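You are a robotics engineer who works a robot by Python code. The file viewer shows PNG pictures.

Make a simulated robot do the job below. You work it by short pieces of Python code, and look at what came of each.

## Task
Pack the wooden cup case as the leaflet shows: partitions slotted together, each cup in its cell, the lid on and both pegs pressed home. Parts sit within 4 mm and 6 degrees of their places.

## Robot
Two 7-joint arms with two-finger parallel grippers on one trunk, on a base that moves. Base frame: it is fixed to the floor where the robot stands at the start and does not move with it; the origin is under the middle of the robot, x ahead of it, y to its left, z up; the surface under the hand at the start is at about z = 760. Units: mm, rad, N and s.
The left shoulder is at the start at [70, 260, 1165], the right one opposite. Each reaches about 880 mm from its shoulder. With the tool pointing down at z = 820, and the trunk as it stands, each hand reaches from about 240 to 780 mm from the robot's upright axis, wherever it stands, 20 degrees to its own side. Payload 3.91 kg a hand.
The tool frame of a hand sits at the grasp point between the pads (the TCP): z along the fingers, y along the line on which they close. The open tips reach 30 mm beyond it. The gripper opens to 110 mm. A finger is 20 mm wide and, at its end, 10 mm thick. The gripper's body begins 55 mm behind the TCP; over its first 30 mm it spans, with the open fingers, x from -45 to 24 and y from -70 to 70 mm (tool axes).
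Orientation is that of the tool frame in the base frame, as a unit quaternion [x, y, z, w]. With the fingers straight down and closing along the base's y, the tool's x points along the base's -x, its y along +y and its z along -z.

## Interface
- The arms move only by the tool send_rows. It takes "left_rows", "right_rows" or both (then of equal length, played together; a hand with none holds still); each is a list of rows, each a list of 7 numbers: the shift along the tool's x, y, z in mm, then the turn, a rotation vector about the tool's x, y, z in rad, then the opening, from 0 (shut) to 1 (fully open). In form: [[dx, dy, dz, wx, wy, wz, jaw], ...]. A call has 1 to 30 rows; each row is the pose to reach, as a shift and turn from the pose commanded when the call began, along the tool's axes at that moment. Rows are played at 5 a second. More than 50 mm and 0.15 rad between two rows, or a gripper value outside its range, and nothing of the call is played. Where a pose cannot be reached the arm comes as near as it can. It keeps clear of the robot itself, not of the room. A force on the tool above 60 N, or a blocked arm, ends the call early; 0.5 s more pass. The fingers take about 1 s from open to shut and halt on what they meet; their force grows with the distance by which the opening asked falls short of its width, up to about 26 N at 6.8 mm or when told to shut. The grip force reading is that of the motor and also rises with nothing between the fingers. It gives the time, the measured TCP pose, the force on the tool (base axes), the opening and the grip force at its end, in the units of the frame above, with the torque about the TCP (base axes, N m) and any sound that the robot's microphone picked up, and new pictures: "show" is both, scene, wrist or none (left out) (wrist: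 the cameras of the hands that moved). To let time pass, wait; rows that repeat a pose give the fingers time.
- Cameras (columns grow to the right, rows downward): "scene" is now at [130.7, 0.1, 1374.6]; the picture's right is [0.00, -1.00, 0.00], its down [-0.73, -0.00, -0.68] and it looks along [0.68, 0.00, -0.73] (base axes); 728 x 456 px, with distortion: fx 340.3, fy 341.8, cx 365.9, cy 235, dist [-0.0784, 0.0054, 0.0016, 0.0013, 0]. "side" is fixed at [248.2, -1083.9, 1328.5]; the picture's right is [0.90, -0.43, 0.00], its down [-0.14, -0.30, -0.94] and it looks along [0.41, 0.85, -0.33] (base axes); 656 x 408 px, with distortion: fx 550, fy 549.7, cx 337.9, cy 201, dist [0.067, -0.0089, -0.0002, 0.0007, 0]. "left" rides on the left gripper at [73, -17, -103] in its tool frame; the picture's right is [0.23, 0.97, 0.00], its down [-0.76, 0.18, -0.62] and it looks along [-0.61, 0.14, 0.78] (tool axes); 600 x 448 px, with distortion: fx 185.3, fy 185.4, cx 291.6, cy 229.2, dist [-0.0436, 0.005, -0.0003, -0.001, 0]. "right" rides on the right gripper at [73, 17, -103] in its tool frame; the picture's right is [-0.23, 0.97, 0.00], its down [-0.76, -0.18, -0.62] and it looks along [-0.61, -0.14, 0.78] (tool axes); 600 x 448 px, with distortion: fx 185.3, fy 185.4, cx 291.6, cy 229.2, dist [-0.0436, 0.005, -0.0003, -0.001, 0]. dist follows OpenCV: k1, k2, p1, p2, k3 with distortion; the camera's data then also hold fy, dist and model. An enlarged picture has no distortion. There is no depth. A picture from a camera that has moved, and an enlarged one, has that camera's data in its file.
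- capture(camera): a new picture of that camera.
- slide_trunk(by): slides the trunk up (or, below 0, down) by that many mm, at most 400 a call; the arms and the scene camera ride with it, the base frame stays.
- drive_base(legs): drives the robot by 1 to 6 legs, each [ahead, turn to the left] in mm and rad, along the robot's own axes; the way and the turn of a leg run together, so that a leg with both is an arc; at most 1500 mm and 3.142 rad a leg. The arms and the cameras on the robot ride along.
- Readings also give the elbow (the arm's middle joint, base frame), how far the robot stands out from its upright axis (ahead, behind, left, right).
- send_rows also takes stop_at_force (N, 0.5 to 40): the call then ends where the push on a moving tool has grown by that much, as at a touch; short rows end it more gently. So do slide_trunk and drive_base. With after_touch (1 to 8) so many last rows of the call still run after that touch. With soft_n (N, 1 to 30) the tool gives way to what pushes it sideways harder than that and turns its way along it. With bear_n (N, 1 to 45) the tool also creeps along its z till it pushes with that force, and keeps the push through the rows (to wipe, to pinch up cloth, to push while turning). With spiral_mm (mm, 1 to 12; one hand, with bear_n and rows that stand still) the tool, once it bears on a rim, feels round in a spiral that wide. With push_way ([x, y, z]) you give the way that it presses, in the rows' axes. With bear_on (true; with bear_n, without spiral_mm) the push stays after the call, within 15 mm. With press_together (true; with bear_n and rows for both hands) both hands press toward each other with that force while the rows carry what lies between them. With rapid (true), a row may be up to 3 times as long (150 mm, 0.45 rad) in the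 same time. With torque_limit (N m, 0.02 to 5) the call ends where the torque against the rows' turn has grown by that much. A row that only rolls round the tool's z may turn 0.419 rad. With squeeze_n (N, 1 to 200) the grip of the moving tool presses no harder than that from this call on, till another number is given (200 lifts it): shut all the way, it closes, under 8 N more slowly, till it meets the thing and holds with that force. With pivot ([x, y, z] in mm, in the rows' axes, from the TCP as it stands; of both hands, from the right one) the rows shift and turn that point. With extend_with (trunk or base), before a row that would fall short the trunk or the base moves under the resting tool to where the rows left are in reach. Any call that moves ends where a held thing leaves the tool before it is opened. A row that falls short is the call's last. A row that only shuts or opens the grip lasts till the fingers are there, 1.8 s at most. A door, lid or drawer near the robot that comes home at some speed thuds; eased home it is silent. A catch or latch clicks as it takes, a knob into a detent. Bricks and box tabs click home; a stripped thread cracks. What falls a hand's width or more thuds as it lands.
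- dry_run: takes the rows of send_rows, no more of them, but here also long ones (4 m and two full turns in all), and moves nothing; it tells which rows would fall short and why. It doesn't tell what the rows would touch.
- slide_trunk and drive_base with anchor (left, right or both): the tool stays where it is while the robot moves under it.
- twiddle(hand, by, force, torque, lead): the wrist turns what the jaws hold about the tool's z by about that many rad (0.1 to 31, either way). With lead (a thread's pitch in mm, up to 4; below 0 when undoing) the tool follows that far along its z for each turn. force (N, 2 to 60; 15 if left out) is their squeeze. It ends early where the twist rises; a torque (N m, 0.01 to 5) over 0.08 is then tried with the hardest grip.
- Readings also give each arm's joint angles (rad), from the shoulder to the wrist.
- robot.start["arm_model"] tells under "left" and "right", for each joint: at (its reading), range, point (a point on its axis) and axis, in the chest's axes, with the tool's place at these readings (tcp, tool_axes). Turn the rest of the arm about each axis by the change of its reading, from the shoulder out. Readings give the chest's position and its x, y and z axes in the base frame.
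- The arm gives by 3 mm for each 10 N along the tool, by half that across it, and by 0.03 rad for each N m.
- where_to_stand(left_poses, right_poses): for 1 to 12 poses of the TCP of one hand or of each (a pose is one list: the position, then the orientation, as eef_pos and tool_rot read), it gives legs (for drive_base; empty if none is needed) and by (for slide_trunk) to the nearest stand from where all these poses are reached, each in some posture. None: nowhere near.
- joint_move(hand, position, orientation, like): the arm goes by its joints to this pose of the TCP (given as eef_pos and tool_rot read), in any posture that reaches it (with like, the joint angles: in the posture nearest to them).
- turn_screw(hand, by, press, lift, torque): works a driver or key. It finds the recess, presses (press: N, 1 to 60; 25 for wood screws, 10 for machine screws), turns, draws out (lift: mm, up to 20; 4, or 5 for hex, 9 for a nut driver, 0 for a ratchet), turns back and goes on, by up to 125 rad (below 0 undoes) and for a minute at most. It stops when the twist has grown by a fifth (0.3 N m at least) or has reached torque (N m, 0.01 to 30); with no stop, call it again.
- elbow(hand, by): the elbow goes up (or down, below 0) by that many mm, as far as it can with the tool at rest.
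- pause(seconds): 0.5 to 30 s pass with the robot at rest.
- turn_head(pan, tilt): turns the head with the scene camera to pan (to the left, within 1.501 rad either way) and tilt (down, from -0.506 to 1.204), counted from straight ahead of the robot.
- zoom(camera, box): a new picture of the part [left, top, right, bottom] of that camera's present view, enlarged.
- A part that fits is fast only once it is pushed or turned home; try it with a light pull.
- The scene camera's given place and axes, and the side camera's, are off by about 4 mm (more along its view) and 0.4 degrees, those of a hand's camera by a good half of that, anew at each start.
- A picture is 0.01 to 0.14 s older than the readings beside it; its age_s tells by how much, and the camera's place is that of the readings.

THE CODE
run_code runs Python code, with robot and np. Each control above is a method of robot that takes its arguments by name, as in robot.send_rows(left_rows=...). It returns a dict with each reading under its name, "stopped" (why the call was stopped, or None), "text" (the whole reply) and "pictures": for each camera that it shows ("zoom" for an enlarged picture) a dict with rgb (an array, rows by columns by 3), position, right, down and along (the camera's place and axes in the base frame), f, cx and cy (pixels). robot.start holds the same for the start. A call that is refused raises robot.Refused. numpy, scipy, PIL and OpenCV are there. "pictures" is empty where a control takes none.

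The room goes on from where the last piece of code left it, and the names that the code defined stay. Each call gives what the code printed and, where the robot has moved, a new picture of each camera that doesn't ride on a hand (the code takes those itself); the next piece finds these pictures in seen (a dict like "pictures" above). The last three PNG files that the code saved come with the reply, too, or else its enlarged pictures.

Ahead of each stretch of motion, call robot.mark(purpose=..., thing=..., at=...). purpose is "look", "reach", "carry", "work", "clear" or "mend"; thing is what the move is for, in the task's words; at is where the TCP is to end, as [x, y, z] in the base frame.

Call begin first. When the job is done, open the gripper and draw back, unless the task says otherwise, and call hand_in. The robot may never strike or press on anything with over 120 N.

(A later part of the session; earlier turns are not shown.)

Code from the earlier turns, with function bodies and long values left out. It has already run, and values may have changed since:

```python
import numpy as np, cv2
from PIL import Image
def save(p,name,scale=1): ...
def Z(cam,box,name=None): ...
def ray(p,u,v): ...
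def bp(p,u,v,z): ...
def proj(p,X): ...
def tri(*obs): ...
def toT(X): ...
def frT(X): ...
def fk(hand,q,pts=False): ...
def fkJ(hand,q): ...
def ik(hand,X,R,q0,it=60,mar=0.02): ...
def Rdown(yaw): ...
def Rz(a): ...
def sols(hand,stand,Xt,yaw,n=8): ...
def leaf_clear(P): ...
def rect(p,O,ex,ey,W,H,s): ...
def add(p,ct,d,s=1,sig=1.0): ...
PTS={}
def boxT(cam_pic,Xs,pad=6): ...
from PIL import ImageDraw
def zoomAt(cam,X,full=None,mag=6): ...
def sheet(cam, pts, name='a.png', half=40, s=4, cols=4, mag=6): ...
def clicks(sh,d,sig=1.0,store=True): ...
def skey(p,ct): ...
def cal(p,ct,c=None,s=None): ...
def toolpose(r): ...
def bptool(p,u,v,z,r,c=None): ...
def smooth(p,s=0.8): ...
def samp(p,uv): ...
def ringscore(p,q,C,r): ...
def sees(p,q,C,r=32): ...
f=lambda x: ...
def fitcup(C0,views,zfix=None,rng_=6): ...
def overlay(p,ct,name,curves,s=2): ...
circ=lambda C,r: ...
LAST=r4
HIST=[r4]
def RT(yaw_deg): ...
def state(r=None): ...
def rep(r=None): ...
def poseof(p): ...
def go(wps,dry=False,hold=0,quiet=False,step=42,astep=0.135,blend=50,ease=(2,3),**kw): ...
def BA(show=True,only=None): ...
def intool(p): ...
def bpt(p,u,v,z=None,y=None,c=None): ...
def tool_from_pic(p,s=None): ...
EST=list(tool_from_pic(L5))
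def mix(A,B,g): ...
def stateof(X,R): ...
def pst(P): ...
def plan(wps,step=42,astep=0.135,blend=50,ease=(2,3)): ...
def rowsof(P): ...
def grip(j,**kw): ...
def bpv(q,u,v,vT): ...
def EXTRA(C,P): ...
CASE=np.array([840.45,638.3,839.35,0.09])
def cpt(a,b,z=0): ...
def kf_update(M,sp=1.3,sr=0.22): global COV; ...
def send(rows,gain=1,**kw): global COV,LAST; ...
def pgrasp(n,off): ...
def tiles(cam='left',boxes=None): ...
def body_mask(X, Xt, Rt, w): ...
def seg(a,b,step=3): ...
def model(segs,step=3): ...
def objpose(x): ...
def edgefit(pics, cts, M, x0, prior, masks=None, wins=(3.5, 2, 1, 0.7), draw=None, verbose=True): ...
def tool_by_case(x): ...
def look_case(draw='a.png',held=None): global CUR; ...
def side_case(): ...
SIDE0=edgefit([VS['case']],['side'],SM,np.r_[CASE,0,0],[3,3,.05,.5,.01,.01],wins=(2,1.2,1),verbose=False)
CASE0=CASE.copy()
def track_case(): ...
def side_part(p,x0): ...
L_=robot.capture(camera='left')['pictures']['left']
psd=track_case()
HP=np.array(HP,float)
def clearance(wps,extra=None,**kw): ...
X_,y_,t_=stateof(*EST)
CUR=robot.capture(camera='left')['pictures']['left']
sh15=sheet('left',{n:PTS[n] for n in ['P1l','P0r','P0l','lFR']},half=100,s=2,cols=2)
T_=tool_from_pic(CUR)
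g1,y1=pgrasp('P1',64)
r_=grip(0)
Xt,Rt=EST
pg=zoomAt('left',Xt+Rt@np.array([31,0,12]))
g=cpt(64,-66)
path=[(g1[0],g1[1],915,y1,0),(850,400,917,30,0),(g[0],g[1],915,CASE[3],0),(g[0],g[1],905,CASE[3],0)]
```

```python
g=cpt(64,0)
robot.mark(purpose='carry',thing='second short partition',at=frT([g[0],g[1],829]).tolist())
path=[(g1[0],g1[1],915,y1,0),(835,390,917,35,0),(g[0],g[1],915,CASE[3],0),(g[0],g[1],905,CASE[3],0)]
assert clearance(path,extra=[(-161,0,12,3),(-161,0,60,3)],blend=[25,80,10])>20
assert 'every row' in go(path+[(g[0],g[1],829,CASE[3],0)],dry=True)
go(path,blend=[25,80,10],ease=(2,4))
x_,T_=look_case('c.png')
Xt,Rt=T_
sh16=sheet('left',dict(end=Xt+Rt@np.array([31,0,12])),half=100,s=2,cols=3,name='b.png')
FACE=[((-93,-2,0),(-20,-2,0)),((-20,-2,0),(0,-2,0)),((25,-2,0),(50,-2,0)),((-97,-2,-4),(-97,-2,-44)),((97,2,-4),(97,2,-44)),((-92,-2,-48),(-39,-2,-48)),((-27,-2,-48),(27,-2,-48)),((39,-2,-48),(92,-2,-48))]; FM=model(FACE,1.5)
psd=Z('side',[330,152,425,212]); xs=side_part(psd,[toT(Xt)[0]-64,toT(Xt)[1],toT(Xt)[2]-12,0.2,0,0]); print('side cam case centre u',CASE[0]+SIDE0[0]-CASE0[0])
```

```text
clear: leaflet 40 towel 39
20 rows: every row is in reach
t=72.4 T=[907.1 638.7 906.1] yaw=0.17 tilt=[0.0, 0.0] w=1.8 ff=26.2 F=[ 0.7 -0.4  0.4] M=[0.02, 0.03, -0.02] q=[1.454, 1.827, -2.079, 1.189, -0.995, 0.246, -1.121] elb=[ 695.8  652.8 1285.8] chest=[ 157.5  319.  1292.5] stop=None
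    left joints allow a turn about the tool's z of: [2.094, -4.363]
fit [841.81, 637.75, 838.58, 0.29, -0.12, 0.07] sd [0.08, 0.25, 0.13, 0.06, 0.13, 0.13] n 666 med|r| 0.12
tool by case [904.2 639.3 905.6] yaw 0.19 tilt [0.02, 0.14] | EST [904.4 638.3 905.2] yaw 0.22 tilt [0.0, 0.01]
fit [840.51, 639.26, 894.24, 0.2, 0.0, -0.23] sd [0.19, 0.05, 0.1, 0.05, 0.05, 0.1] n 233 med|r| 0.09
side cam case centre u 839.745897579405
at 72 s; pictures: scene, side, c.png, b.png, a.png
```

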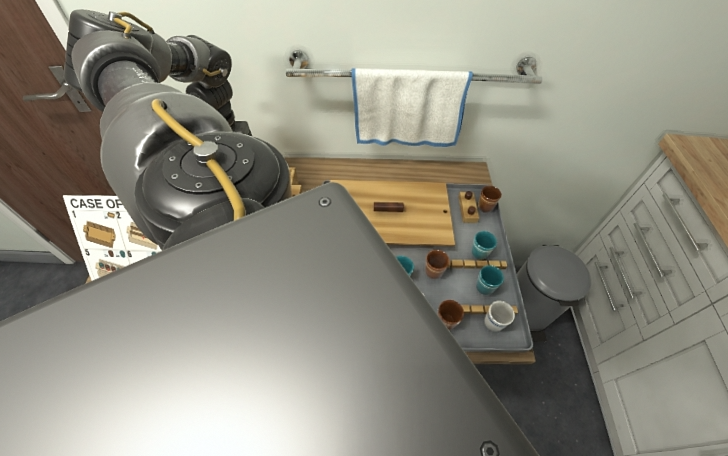

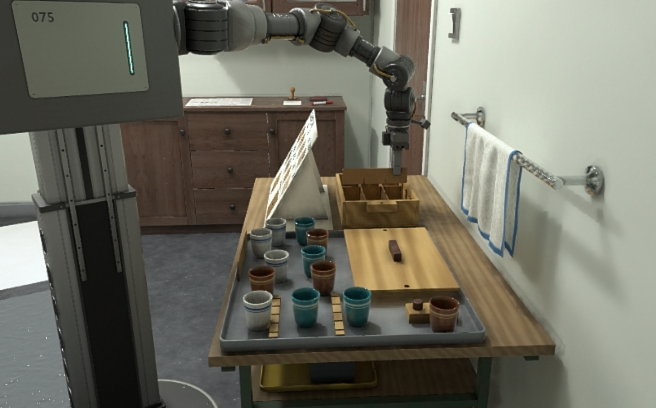

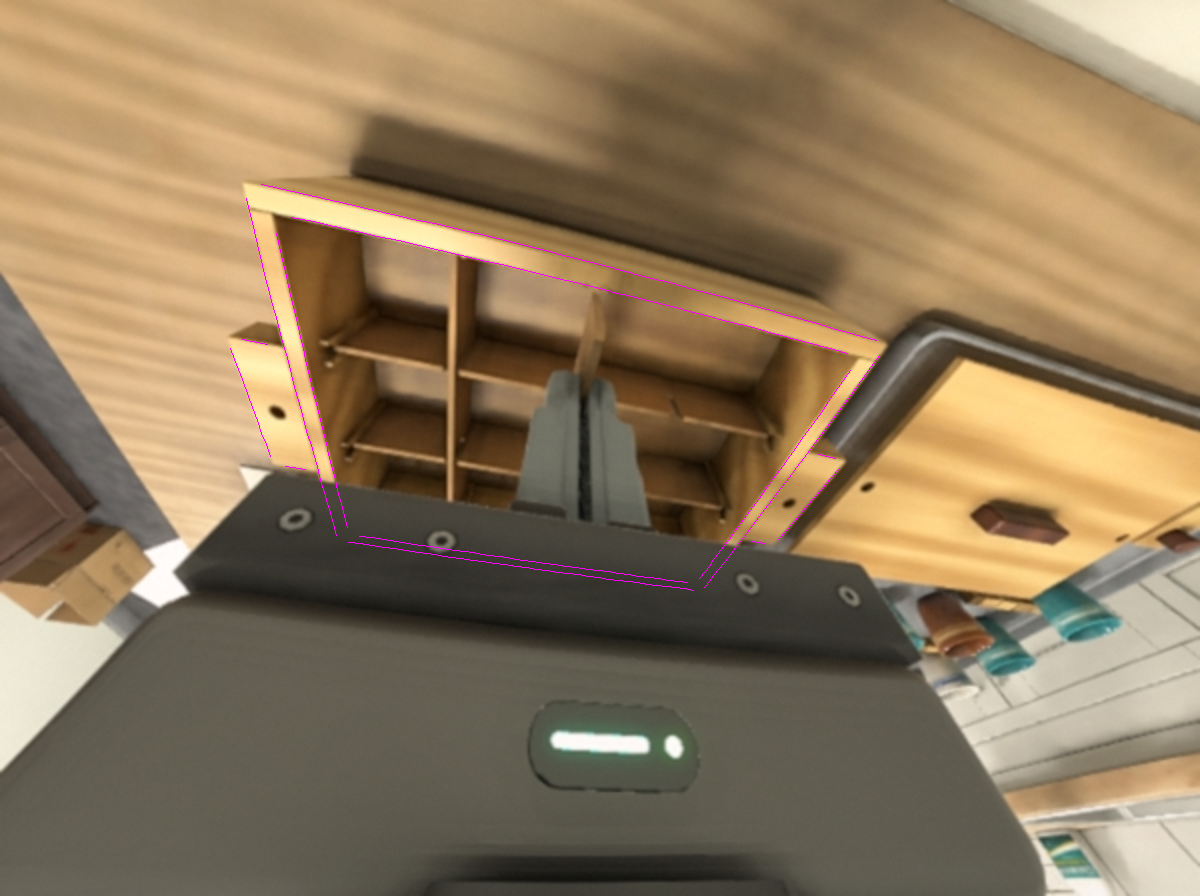

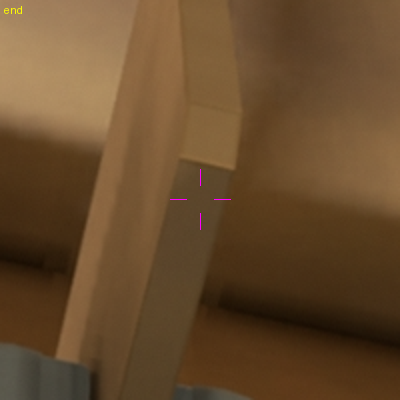

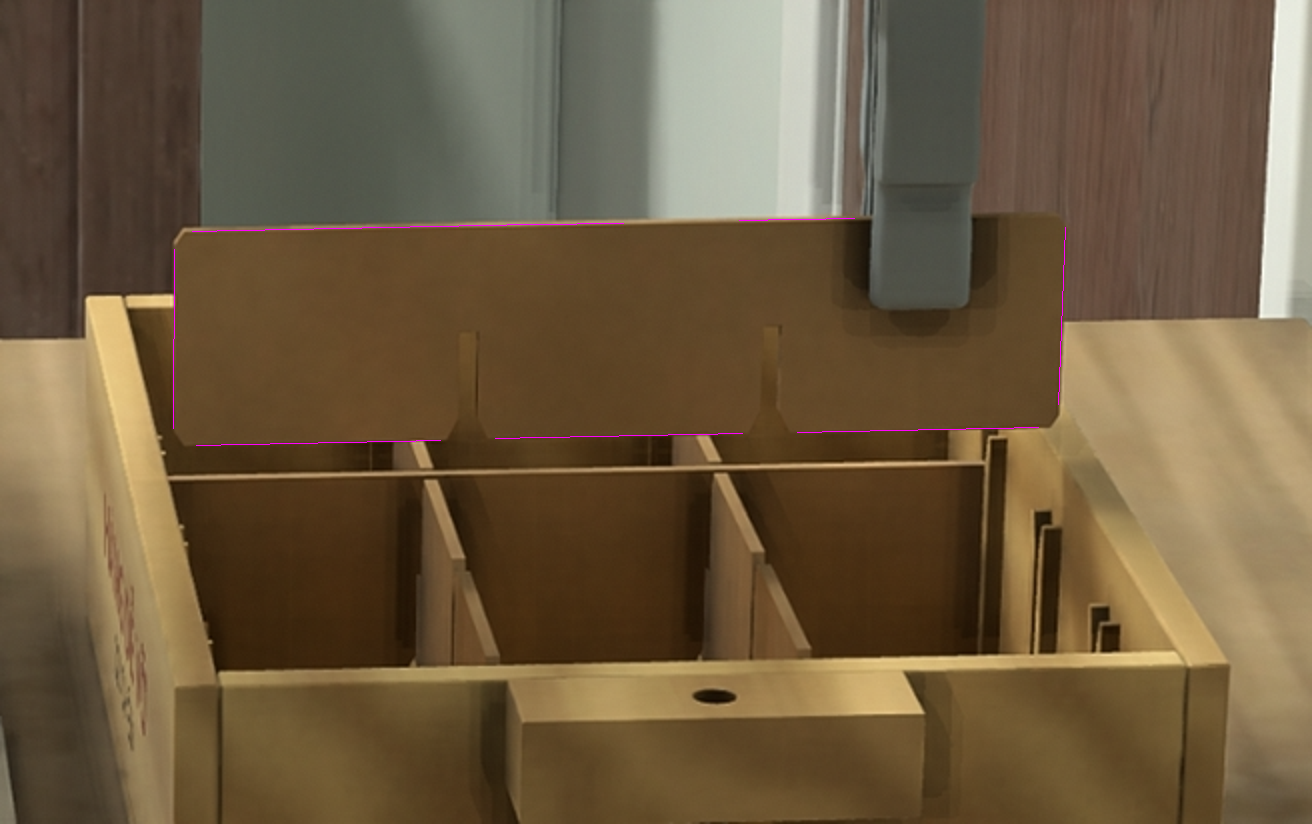

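```python
c_=clicks(sh16,dict(end=(207,164)),store=False)['end']; print(bpt(c_[0],c_[2],c_[3],12.5))
kf_update(T_,1.0,0.15)
g=cpt(63.7,-0.15)
robot.mark(purpose='carry',thing='second short partition',at=frT([g[0],g[1],829]).tolist())
go([(g[0],g[1],901,CASE[3],0),(g[0],g[1],828.7,CASE[3],0)],step=5,blend=2,ease=(0,1),stop_at_force=8)
L_=robot.capture(camera='left')['pictures']['left']; save(L_,'a.png',2)
psd=track_case(); save(psd,'c.png',2)
```

```text
[30.5 -0.1 12.5]
   (pose estimate reset)
t=75.9 T=[904.8 638.5 841.4] yaw=0.17 tilt=[0.02, -0.11] w=1.8 ff=25.9 F=[ 0.4 -0.8  0.6] M=[-0.02, -0.01, -0.02] q=[1.436, 1.67, -2.508, 1.134, -0.545, 0.393, -0.866] elb=[ 723.7  612.5 1278.5] chest=[ 155.4  318.6 1297.7] stop=stopped in row 15 (left hand): the force on the tool changed by as much as was asked; the commanded pose now lies on the row's line, as far along as the tool got
    left joints allow a turn about the tool's z of: [2.269, -3.84] | stopped in row 15 (left hand): the force on the tool changed by as much as was asked; the commanded pose now lies on the row's line, as far along as the tool got
CASE [839.68, 638.1, 839.36, 0.25]
at 76 s; pictures: scene, side, a.png, c.png
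```

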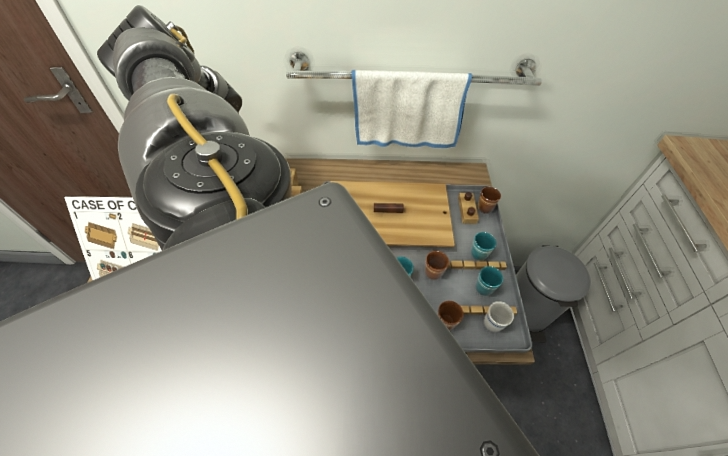

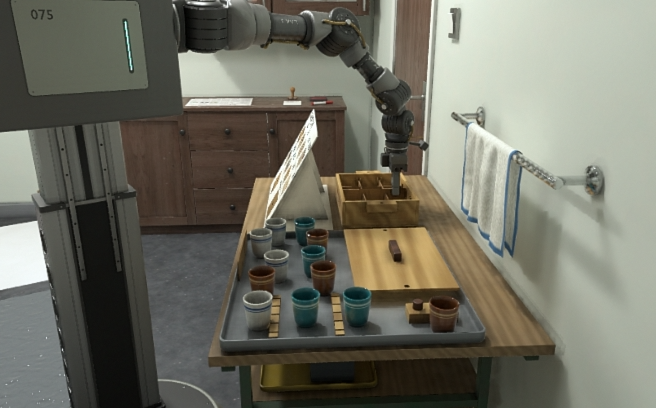

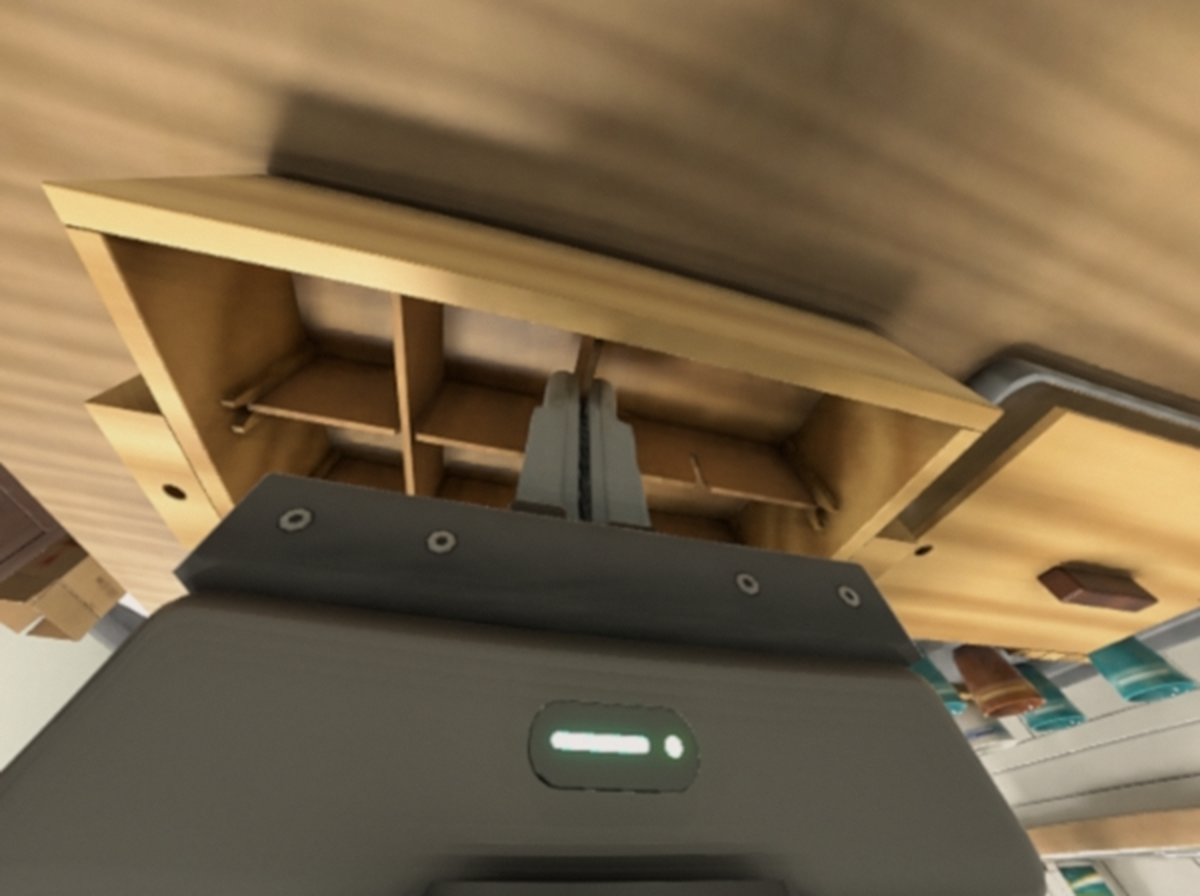

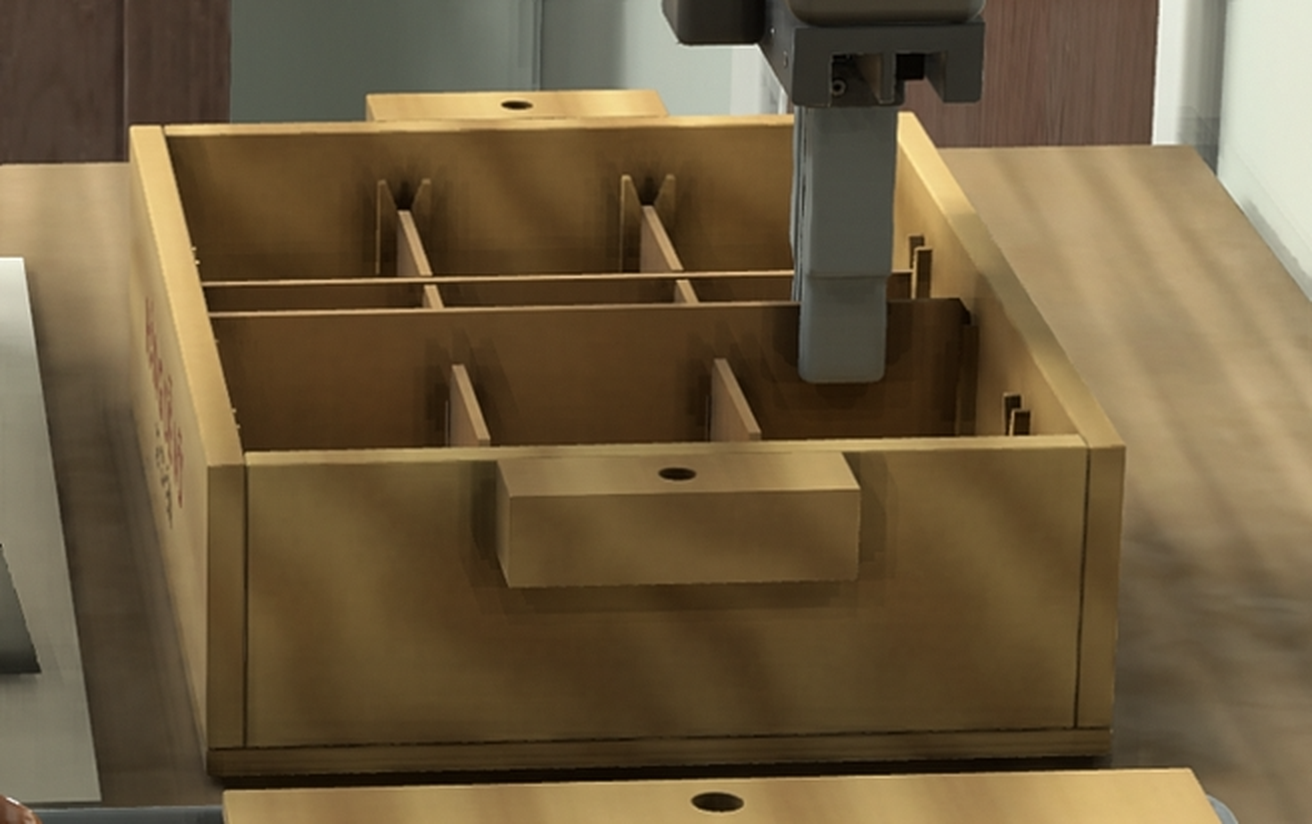

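```python
EST[:]=poseof([g[0],g[1],841.2,0.24]); COV=np.diag([.6,.6,1.]+[np.radians(.08)]*3)**2
go([(g[0],g[1],828.7,0.24,0)],step=3.5,ease=(0,1),stop_at_force=10)
psd=track_case(); save(psd,'c.png',2)
```

```text
t=77.4 T=[904.  638.3 829.4] yaw=0.28 tilt=[-0.09, -0.13] w=1.8 ff=26.0 F=[ 0.2 -2.1  1. ] M=[-0.03, 0.02, 0.01] q=[1.363, 1.616, -2.58, 1.119, -0.393, 0.433, -0.759] elb=[ 733.5  599.9 1272.5] chest=[ 155.3  318.4 1297.7] stop=None
    left joints allow a turn about the tool's z of: [2.269, -3.665]
CASE [839.65, 638.05, 839.38, 0.26]
at 77 s; pictures: scene, side, c.png
```

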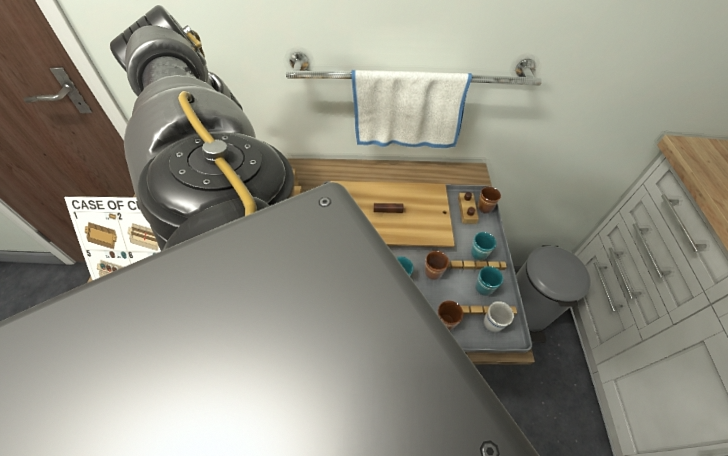

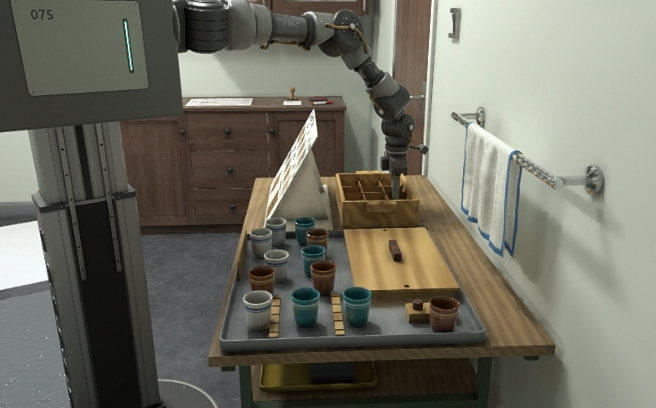

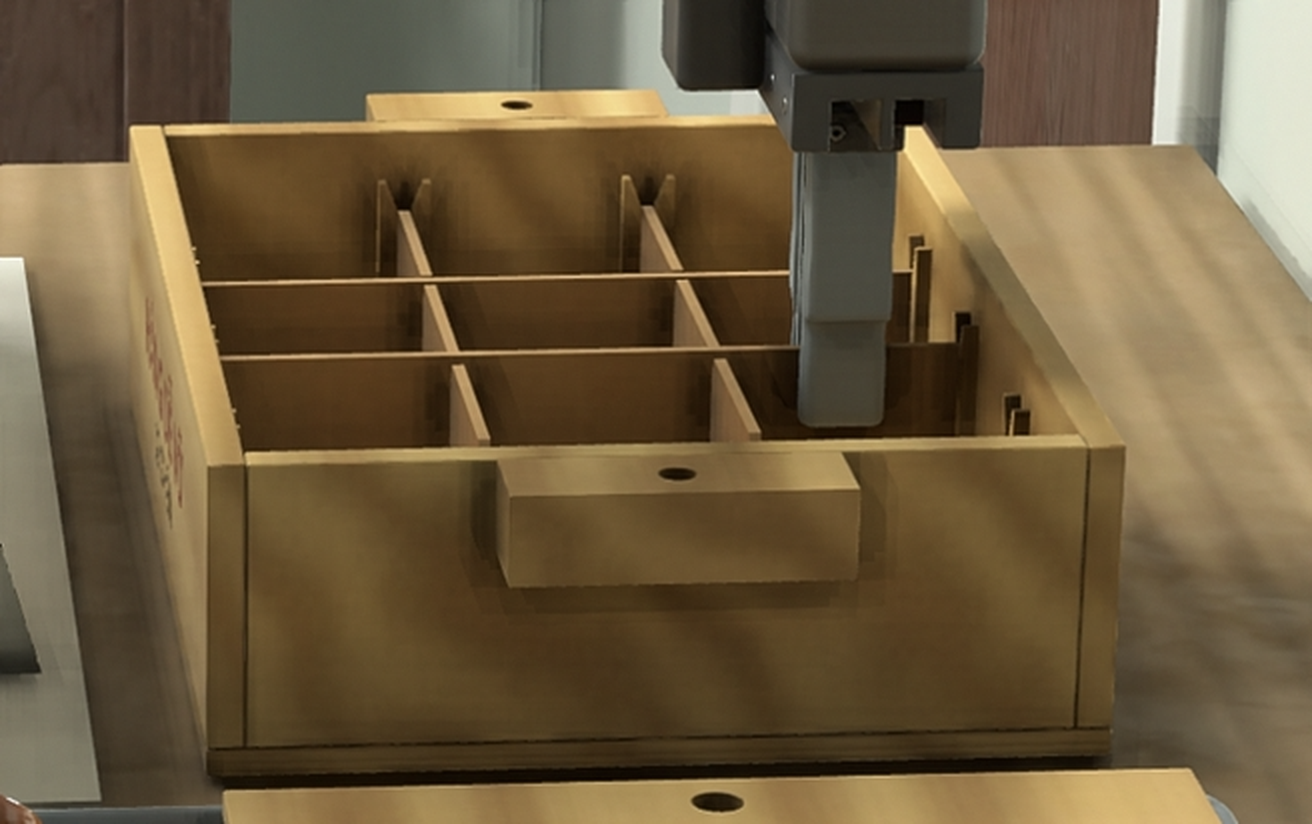

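```python
def trunk(by):
    global LAST,COV
    z0=LAST['chest position'][2]; LAST=robot.slide_trunk(by=by); HIST.append(LAST)
    EST[0]=EST[0]+[0,0,by]; COV=COV+np.diag([.5,.5,1.5,5e-4,5e-4,5e-4])**2; kf_update(list(toolpose(LAST))); rep(); print('EST',pst(EST))
robot.mark(purpose='clear',thing='second short partition',at=frT([904,638,900]).tolist())
grip(0.13)
trunk(72)
g0,y0=pgrasp('P0',-12); y0-=180
robot.mark(purpose='reach',thing='third short partition',at=frT([g0[0],g0[1],824]).tolist())
path=[(810,400,905,-25,.13),(600,275,900,-70,.13),(g0[0],g0[1],890,y0,.13),(g0[0],g0[1],860,y0,.13)]
assert clearance(path,blend=[100,100,25])>25
t_=go(path+[(g0[0],g0[1],824,y0,.13),(g0[0],g0[1],912,y0,.13),(620,280,915,-70,0),(830,400,915,-20,0),(852,572,912,0,0),(852,572,828,0,0)],dry=True,blend=20)
assert 'every row' in t_
go(path,blend=[100,100,25],ease=(2,4))
CUR=robot.capture(camera='left')['pictures']['left']; save(CUR,'b.png',2)
sh17=sheet('left',{n:PTS[n] for n in ['P0r','P0l']},half=100,s=2,cols=2)
```

```text
t=78.1 T=[903.1 639.3 828.1] yaw=0.28 tilt=[0.0, 0.0] w=13.8 ff=0.1 F=[ 0.5 -0.4  0.5] M=[0.01, -0.02, 0.0] q=[1.363, 1.62, -2.578, 1.121, -0.393, 0.431, -0.761] elb=[ 732.1  599.9 1270.7] chest=[ 155.5  318.6 1297.7] stop=None
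    left joints allow a turn about the tool's z of: [2.269, -3.665]
t=79.6 T=[902.7 638.2 900.4] yaw=0.28 tilt=[0.0, 0.0] w=13.8 ff=0.0 F=[ 0.1 -0.1  0.1] M=[0.02, 0.01, 0.0] q=[1.25, 1.616, -2.477, 1.126, -0.38, 0.431, -0.75] elb=[ 736.9  600.5 1342.9] chest=[ 157.1  319.8 1367.8] stop=None
EST [903.5 638.2 900.6] yaw 0.25 tilt [-0.01, -0.01]
clear: leaflet 82 towel 28
36 rows: every row is in reach
t=83.8 T=[482.3 271.9 864.3] yaw=-89.43 tilt=[0.25, -0.03] w=13.8 ff=0.0 F=[0.4 0.3 0.1] M=[-0.0, 0.01, -0.01] q=[1.014, 0.635, -2.136, 2.292, -1.131, -0.923, -0.531] elb=[ 723.9  277.2 1186.1] chest=[ 154.8  318.1 1369.7] stop=None
    left joints allow a turn about the tool's z of: [2.443, -3.491]
at 84 s; pictures: scene, side, b.png, a.png
```

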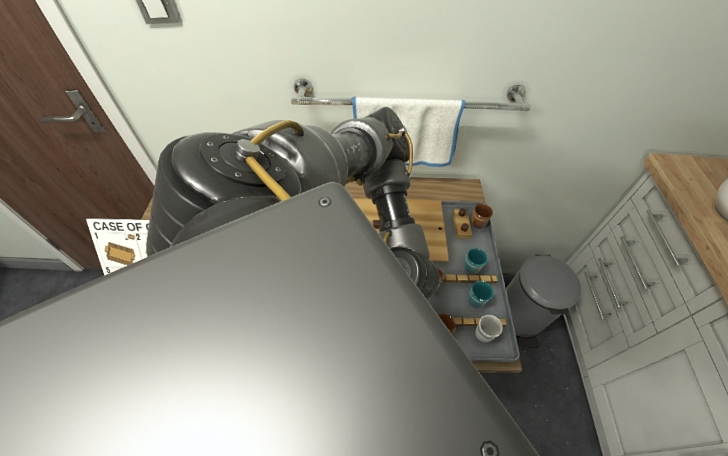

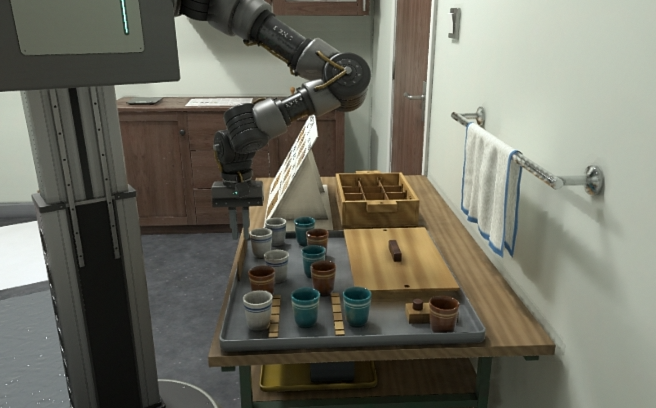

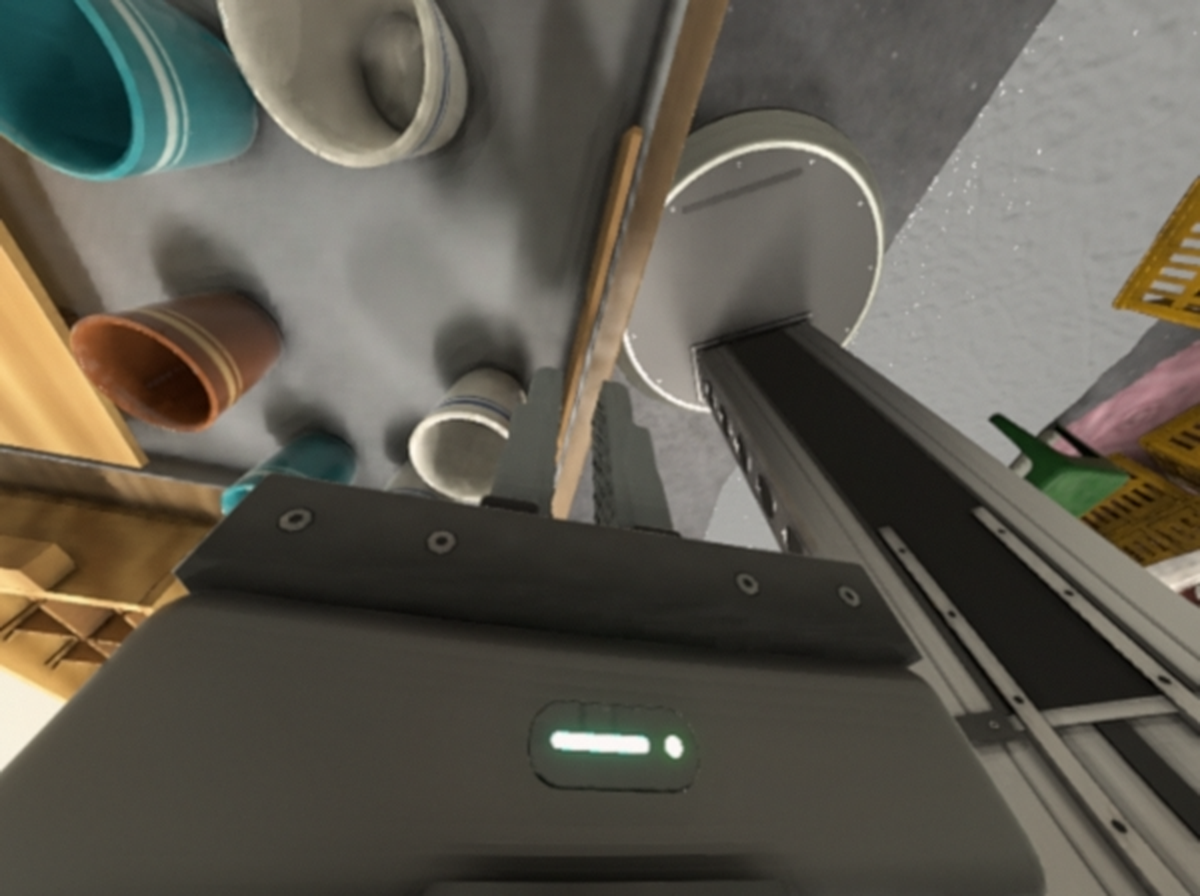

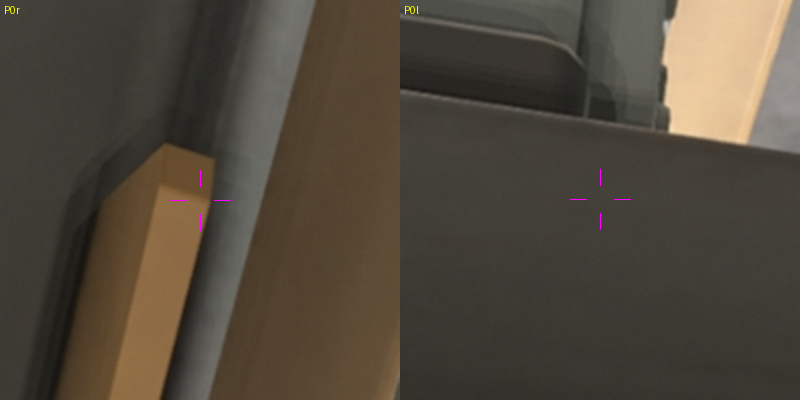

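```python
clicks(sh17,dict(P0r=(186,192)),sig=2)
BA(show=False); T_=tool_from_pic(CUR); print(pst(T_),'|',pst(EST)); kf_update(T_,1.2,0.15)
g0,y0=pgrasp('P0',-12); y0-=180; print(g0,y0)
go([(g0[0],g0[1],850,y0,.13),(g0[0],g0[1],825,y0,.13)],step=15,blend=5,ease=(1,2))
r_=grip(0)
assert 1<r_['left_gripper_width']<4
Tg=tool_from_pic(robot.capture(camera='left')['pictures']['left'])
g=cpt(12,-66)
robot.mark(purpose='carry',thing='third short partition',at=frT([g[0],g[1],829]).tolist())
path=[(g0[0]+8,g0[1],912,y0,0),(620,275,915,-70,0),(820,390,915,-25,0),(g[0],g[1],913,CASE[3],0),(g[0],g[1],905,CASE[3],0)]
path[0]=(g0[0],g0[1],912,y0,0)
assert clearance(path,extra=[(-110,0,12,3),(-110,0,60,3)],blend=[25,80,80,10])>20
go(path,blend=[25,80,80,10],ease=(2,4))
x_,T_=look_case('c.png')
Xt,Rt=T_
sh18=sheet('left',dict(end=Xt+Rt@np.array([83,0,13])),half=100,s=2,cols=3,name='b.png')
FACE=[((-93,-2,0),(-5,-2,0)),((30,-2,0),(93,-2,0)),((-97,-2,-4),(-97,-2,-44)),((97,2,-4),(97,2,-44)),((-92,-2,-48),(-39,-2,-48)),((-27,-2,-48),(27,-2,-48)),((39,-2,-48),(92,-2,-48))]; FM=model(FACE,1.5)
psd=Z('side',[332,158,430,220]); xs=side_part(psd,[toT(Xt)[0]-12,toT(Xt)[1],toT(Xt)[2]-12,0.2,0,0]); print('side cam case centre u',CASE[0]+SIDE0[0]-CASE0[0]+66*np.radians(CASE[3]))
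```

```text
[483.3 273.2 863. ] yaw -89.34 tilt [0.12, -0.06] | [483.1 271.8 862. ] yaw -89.59 tilt [-0.03, -0.05]
[483.5 271.8 812.5] -89.56313300302772
t=84.9 T=[484.4 272.7 825.8] yaw=-89.43 tilt=[0.1, -0.06] w=13.8 ff=0.0 F=[ 0.5  0.5 -0.6] M=[0.03, -0.03, -0.02] q=[0.913, 0.679, -2.093, 2.154, -0.962, -0.927, -0.796] elb=[ 721.8  306.4 1167.5] chest=[ 154.9  318.4 1369.7] stop=None
    left joints allow a turn about the tool's z of: [2.269, -3.84]
t=85.5 T=[484.4 272.6 825.8] yaw=-89.43 tilt=[0.1, -0.06] w=2.1 ff=25.9 F=[ 0.1 -0.3  0.5] M=[-0.02, 0.03, -0.01] q=[0.913, 0.679, -2.093, 2.154, -0.962, -0.927, -0.796] elb=[ 722.   302.9 1167.2] chest=[ 154.9  318.5 1369.7] stop=None
    left joints allow a turn about the tool's z of: [2.269, -3.84]
clear: leaflet 48 towel 52
t=89.7 T=[851.1 572.5 903.1] yaw=0.40 tilt=[-0.13, 0.09] w=2.1 ff=26.0 F=[ 0.4 -0.9 -0.4] M=[0.03, -0.02, 0.01] q=[1.11, 1.702, -2.15, 1.48, -0.538, 0.136, -0.707] elb=[ 720.8  618.  1361.8] chest=[ 157.   319.8 1368.1] stop=None
    left joints allow a turn about the tool's z of: [2.269, -4.189]
fit [841.68, 637.92, 838.31, 0.15, 0.05, -0.09] sd [0.08, 0.24, 0.14, 0.05, 0.12, 0.12] n 467 med|r| 0.1
tool by case [850.7 573.1 903.5] yaw 0.48 tilt [-0.02, 0.01] | EST [851.8 572.2 904.6] yaw 0.27 tilt [-0.02, -0.0]
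fit [840.29, 573.12, 892.03, 0.2, 0.0, -0.05] sd [0.21, 0.05, 0.09, 0.05, 0.05, 0.09] n 258 med|r| 0.1
side cam case centre u 839.7326595793623
at 90 s; pictures: scene, side, c.png, b.png, a.png
```

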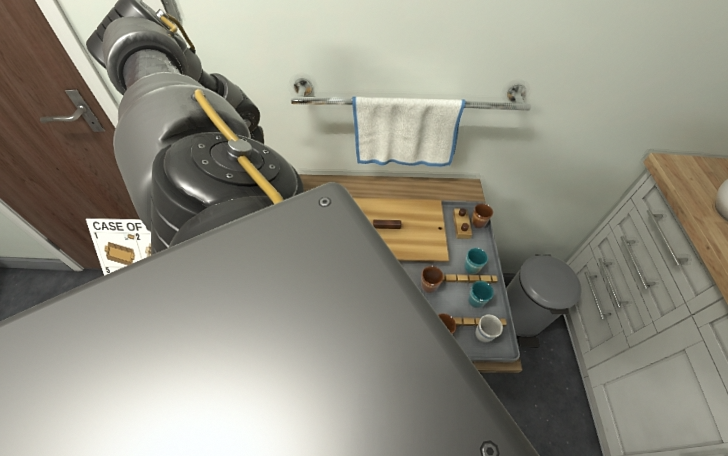

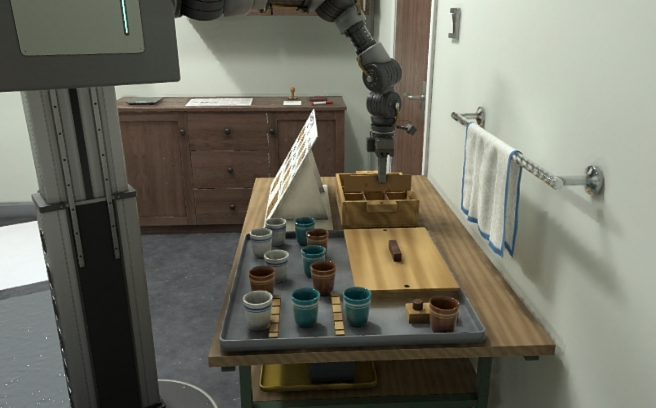

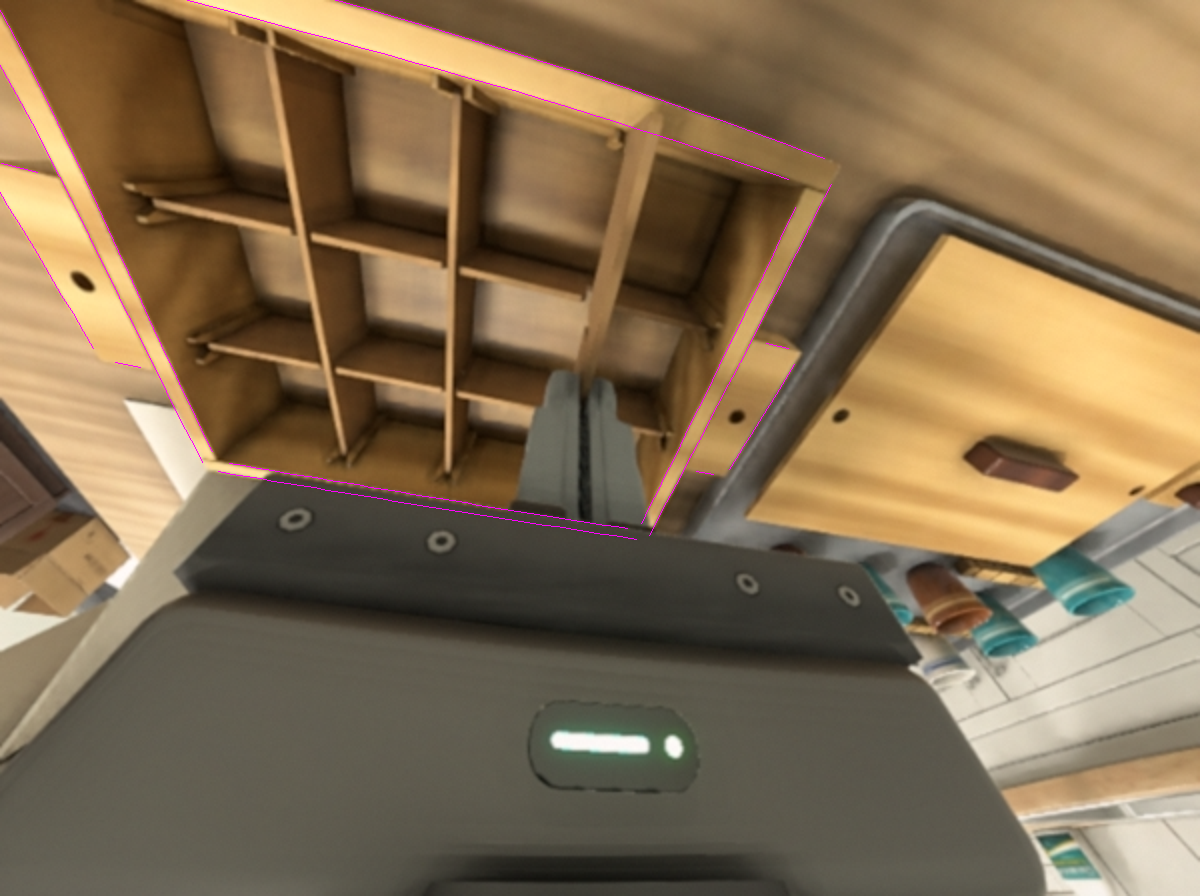

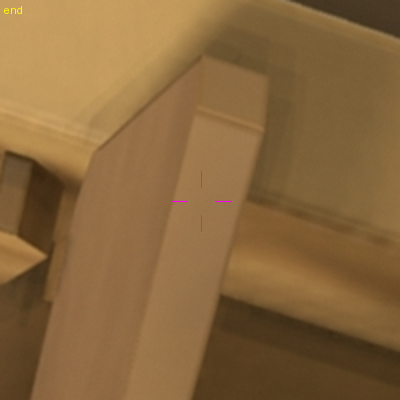

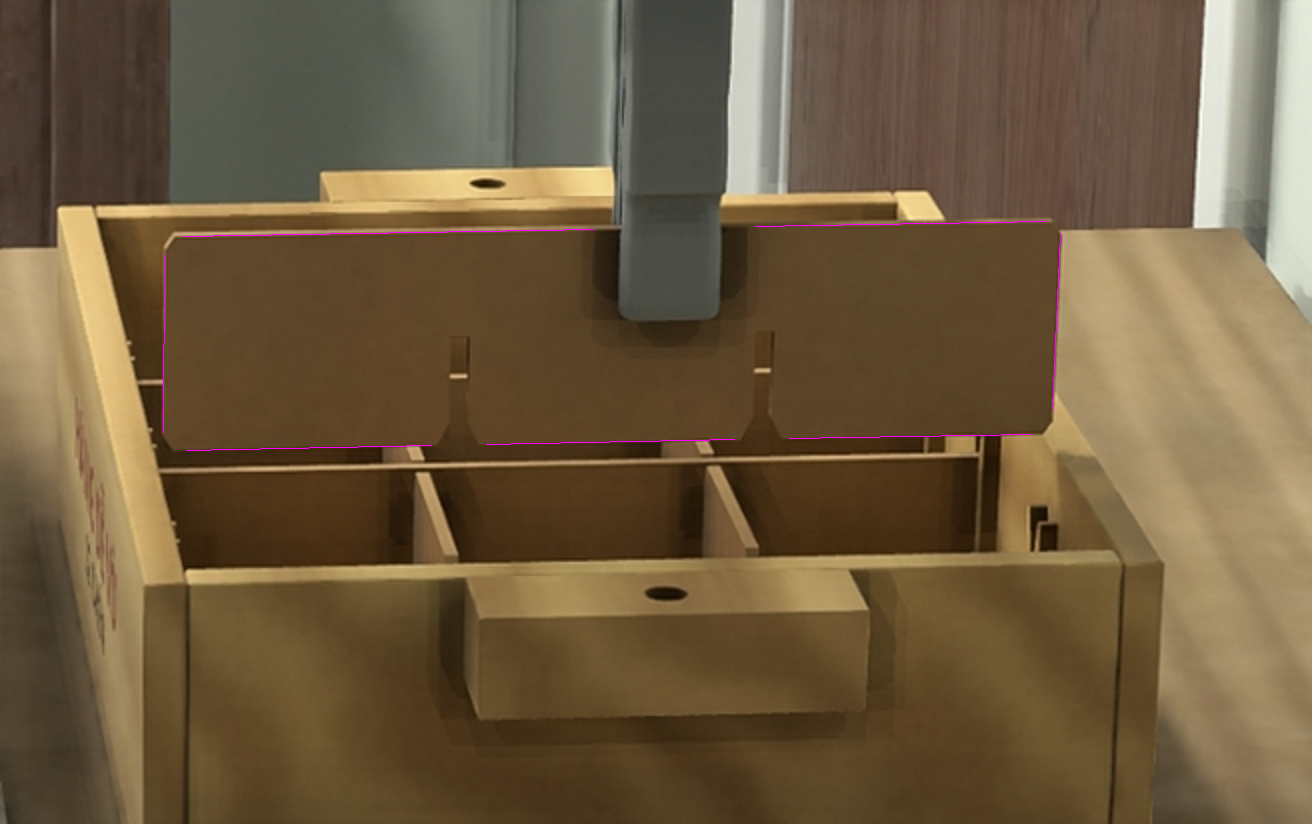

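```python
c_=clicks(sh18,dict(end=(230,118)),store=False)['end']; e_=bpt(c_[0],c_[2],c_[3],12.6); print(e_)
kf_update(T_,0.9,0.15); print(pst(EST))
g=cpt(94.9-e_[0]-0.1,-66+e_[1])
robot.mark(purpose='carry',thing='third short partition',at=frT([g[0],g[1],829]).tolist())
go([(g[0],g[1],901.5,CASE[3],0),(g[0],g[1],828.8,CASE[3],0)],step=5,blend=2,ease=(0,1),stop_at_force=11)
psd=track_case(); save(psd,'c.png',2)
pc=Z('side',[275,278,335,333]); 
im,m=rect(cal(pc,'side'),frT([595,7,835]),frT([1,0,0]),np.array([0,0,-1.]),70,80,12)
im=Image.fromarray(im); d=ImageDraw.Draw(im)
for zz in range(765,835,10): d.line([0,(835-zz)*12,30,(835-zz)*12],fill=(255,0,255)); d.text((32,(835-zz)*12-5),str(zz),fill=(255,0,255))
im.save('a.png')
```

```text
[84.  -0.  12.6]
[851.5 572.5 904.2] yaw 0.30 tilt [-0.03, -0.01]
t=93.3 T=[852.3 572.6 828.4] yaw=0.28 tilt=[0.11, 0.02] w=2.1 ff=25.6 F=[-0.8  0.2  1.1] M=[-0.02, -0.07, -0.02] q=[0.796, 1.475, -2.178, 1.3, -0.194, 0.197, -0.527] elb=[ 750.5  565.3 1310.4] chest=[ 156.3  318.8 1368.2] stop=None
    left joints allow a turn about the tool's z of: [2.443, -3.491]
CASE [839.77, 637.83, 839.4, 0.22]
at 93 s; pictures: scene, side, c.png, a.png
```

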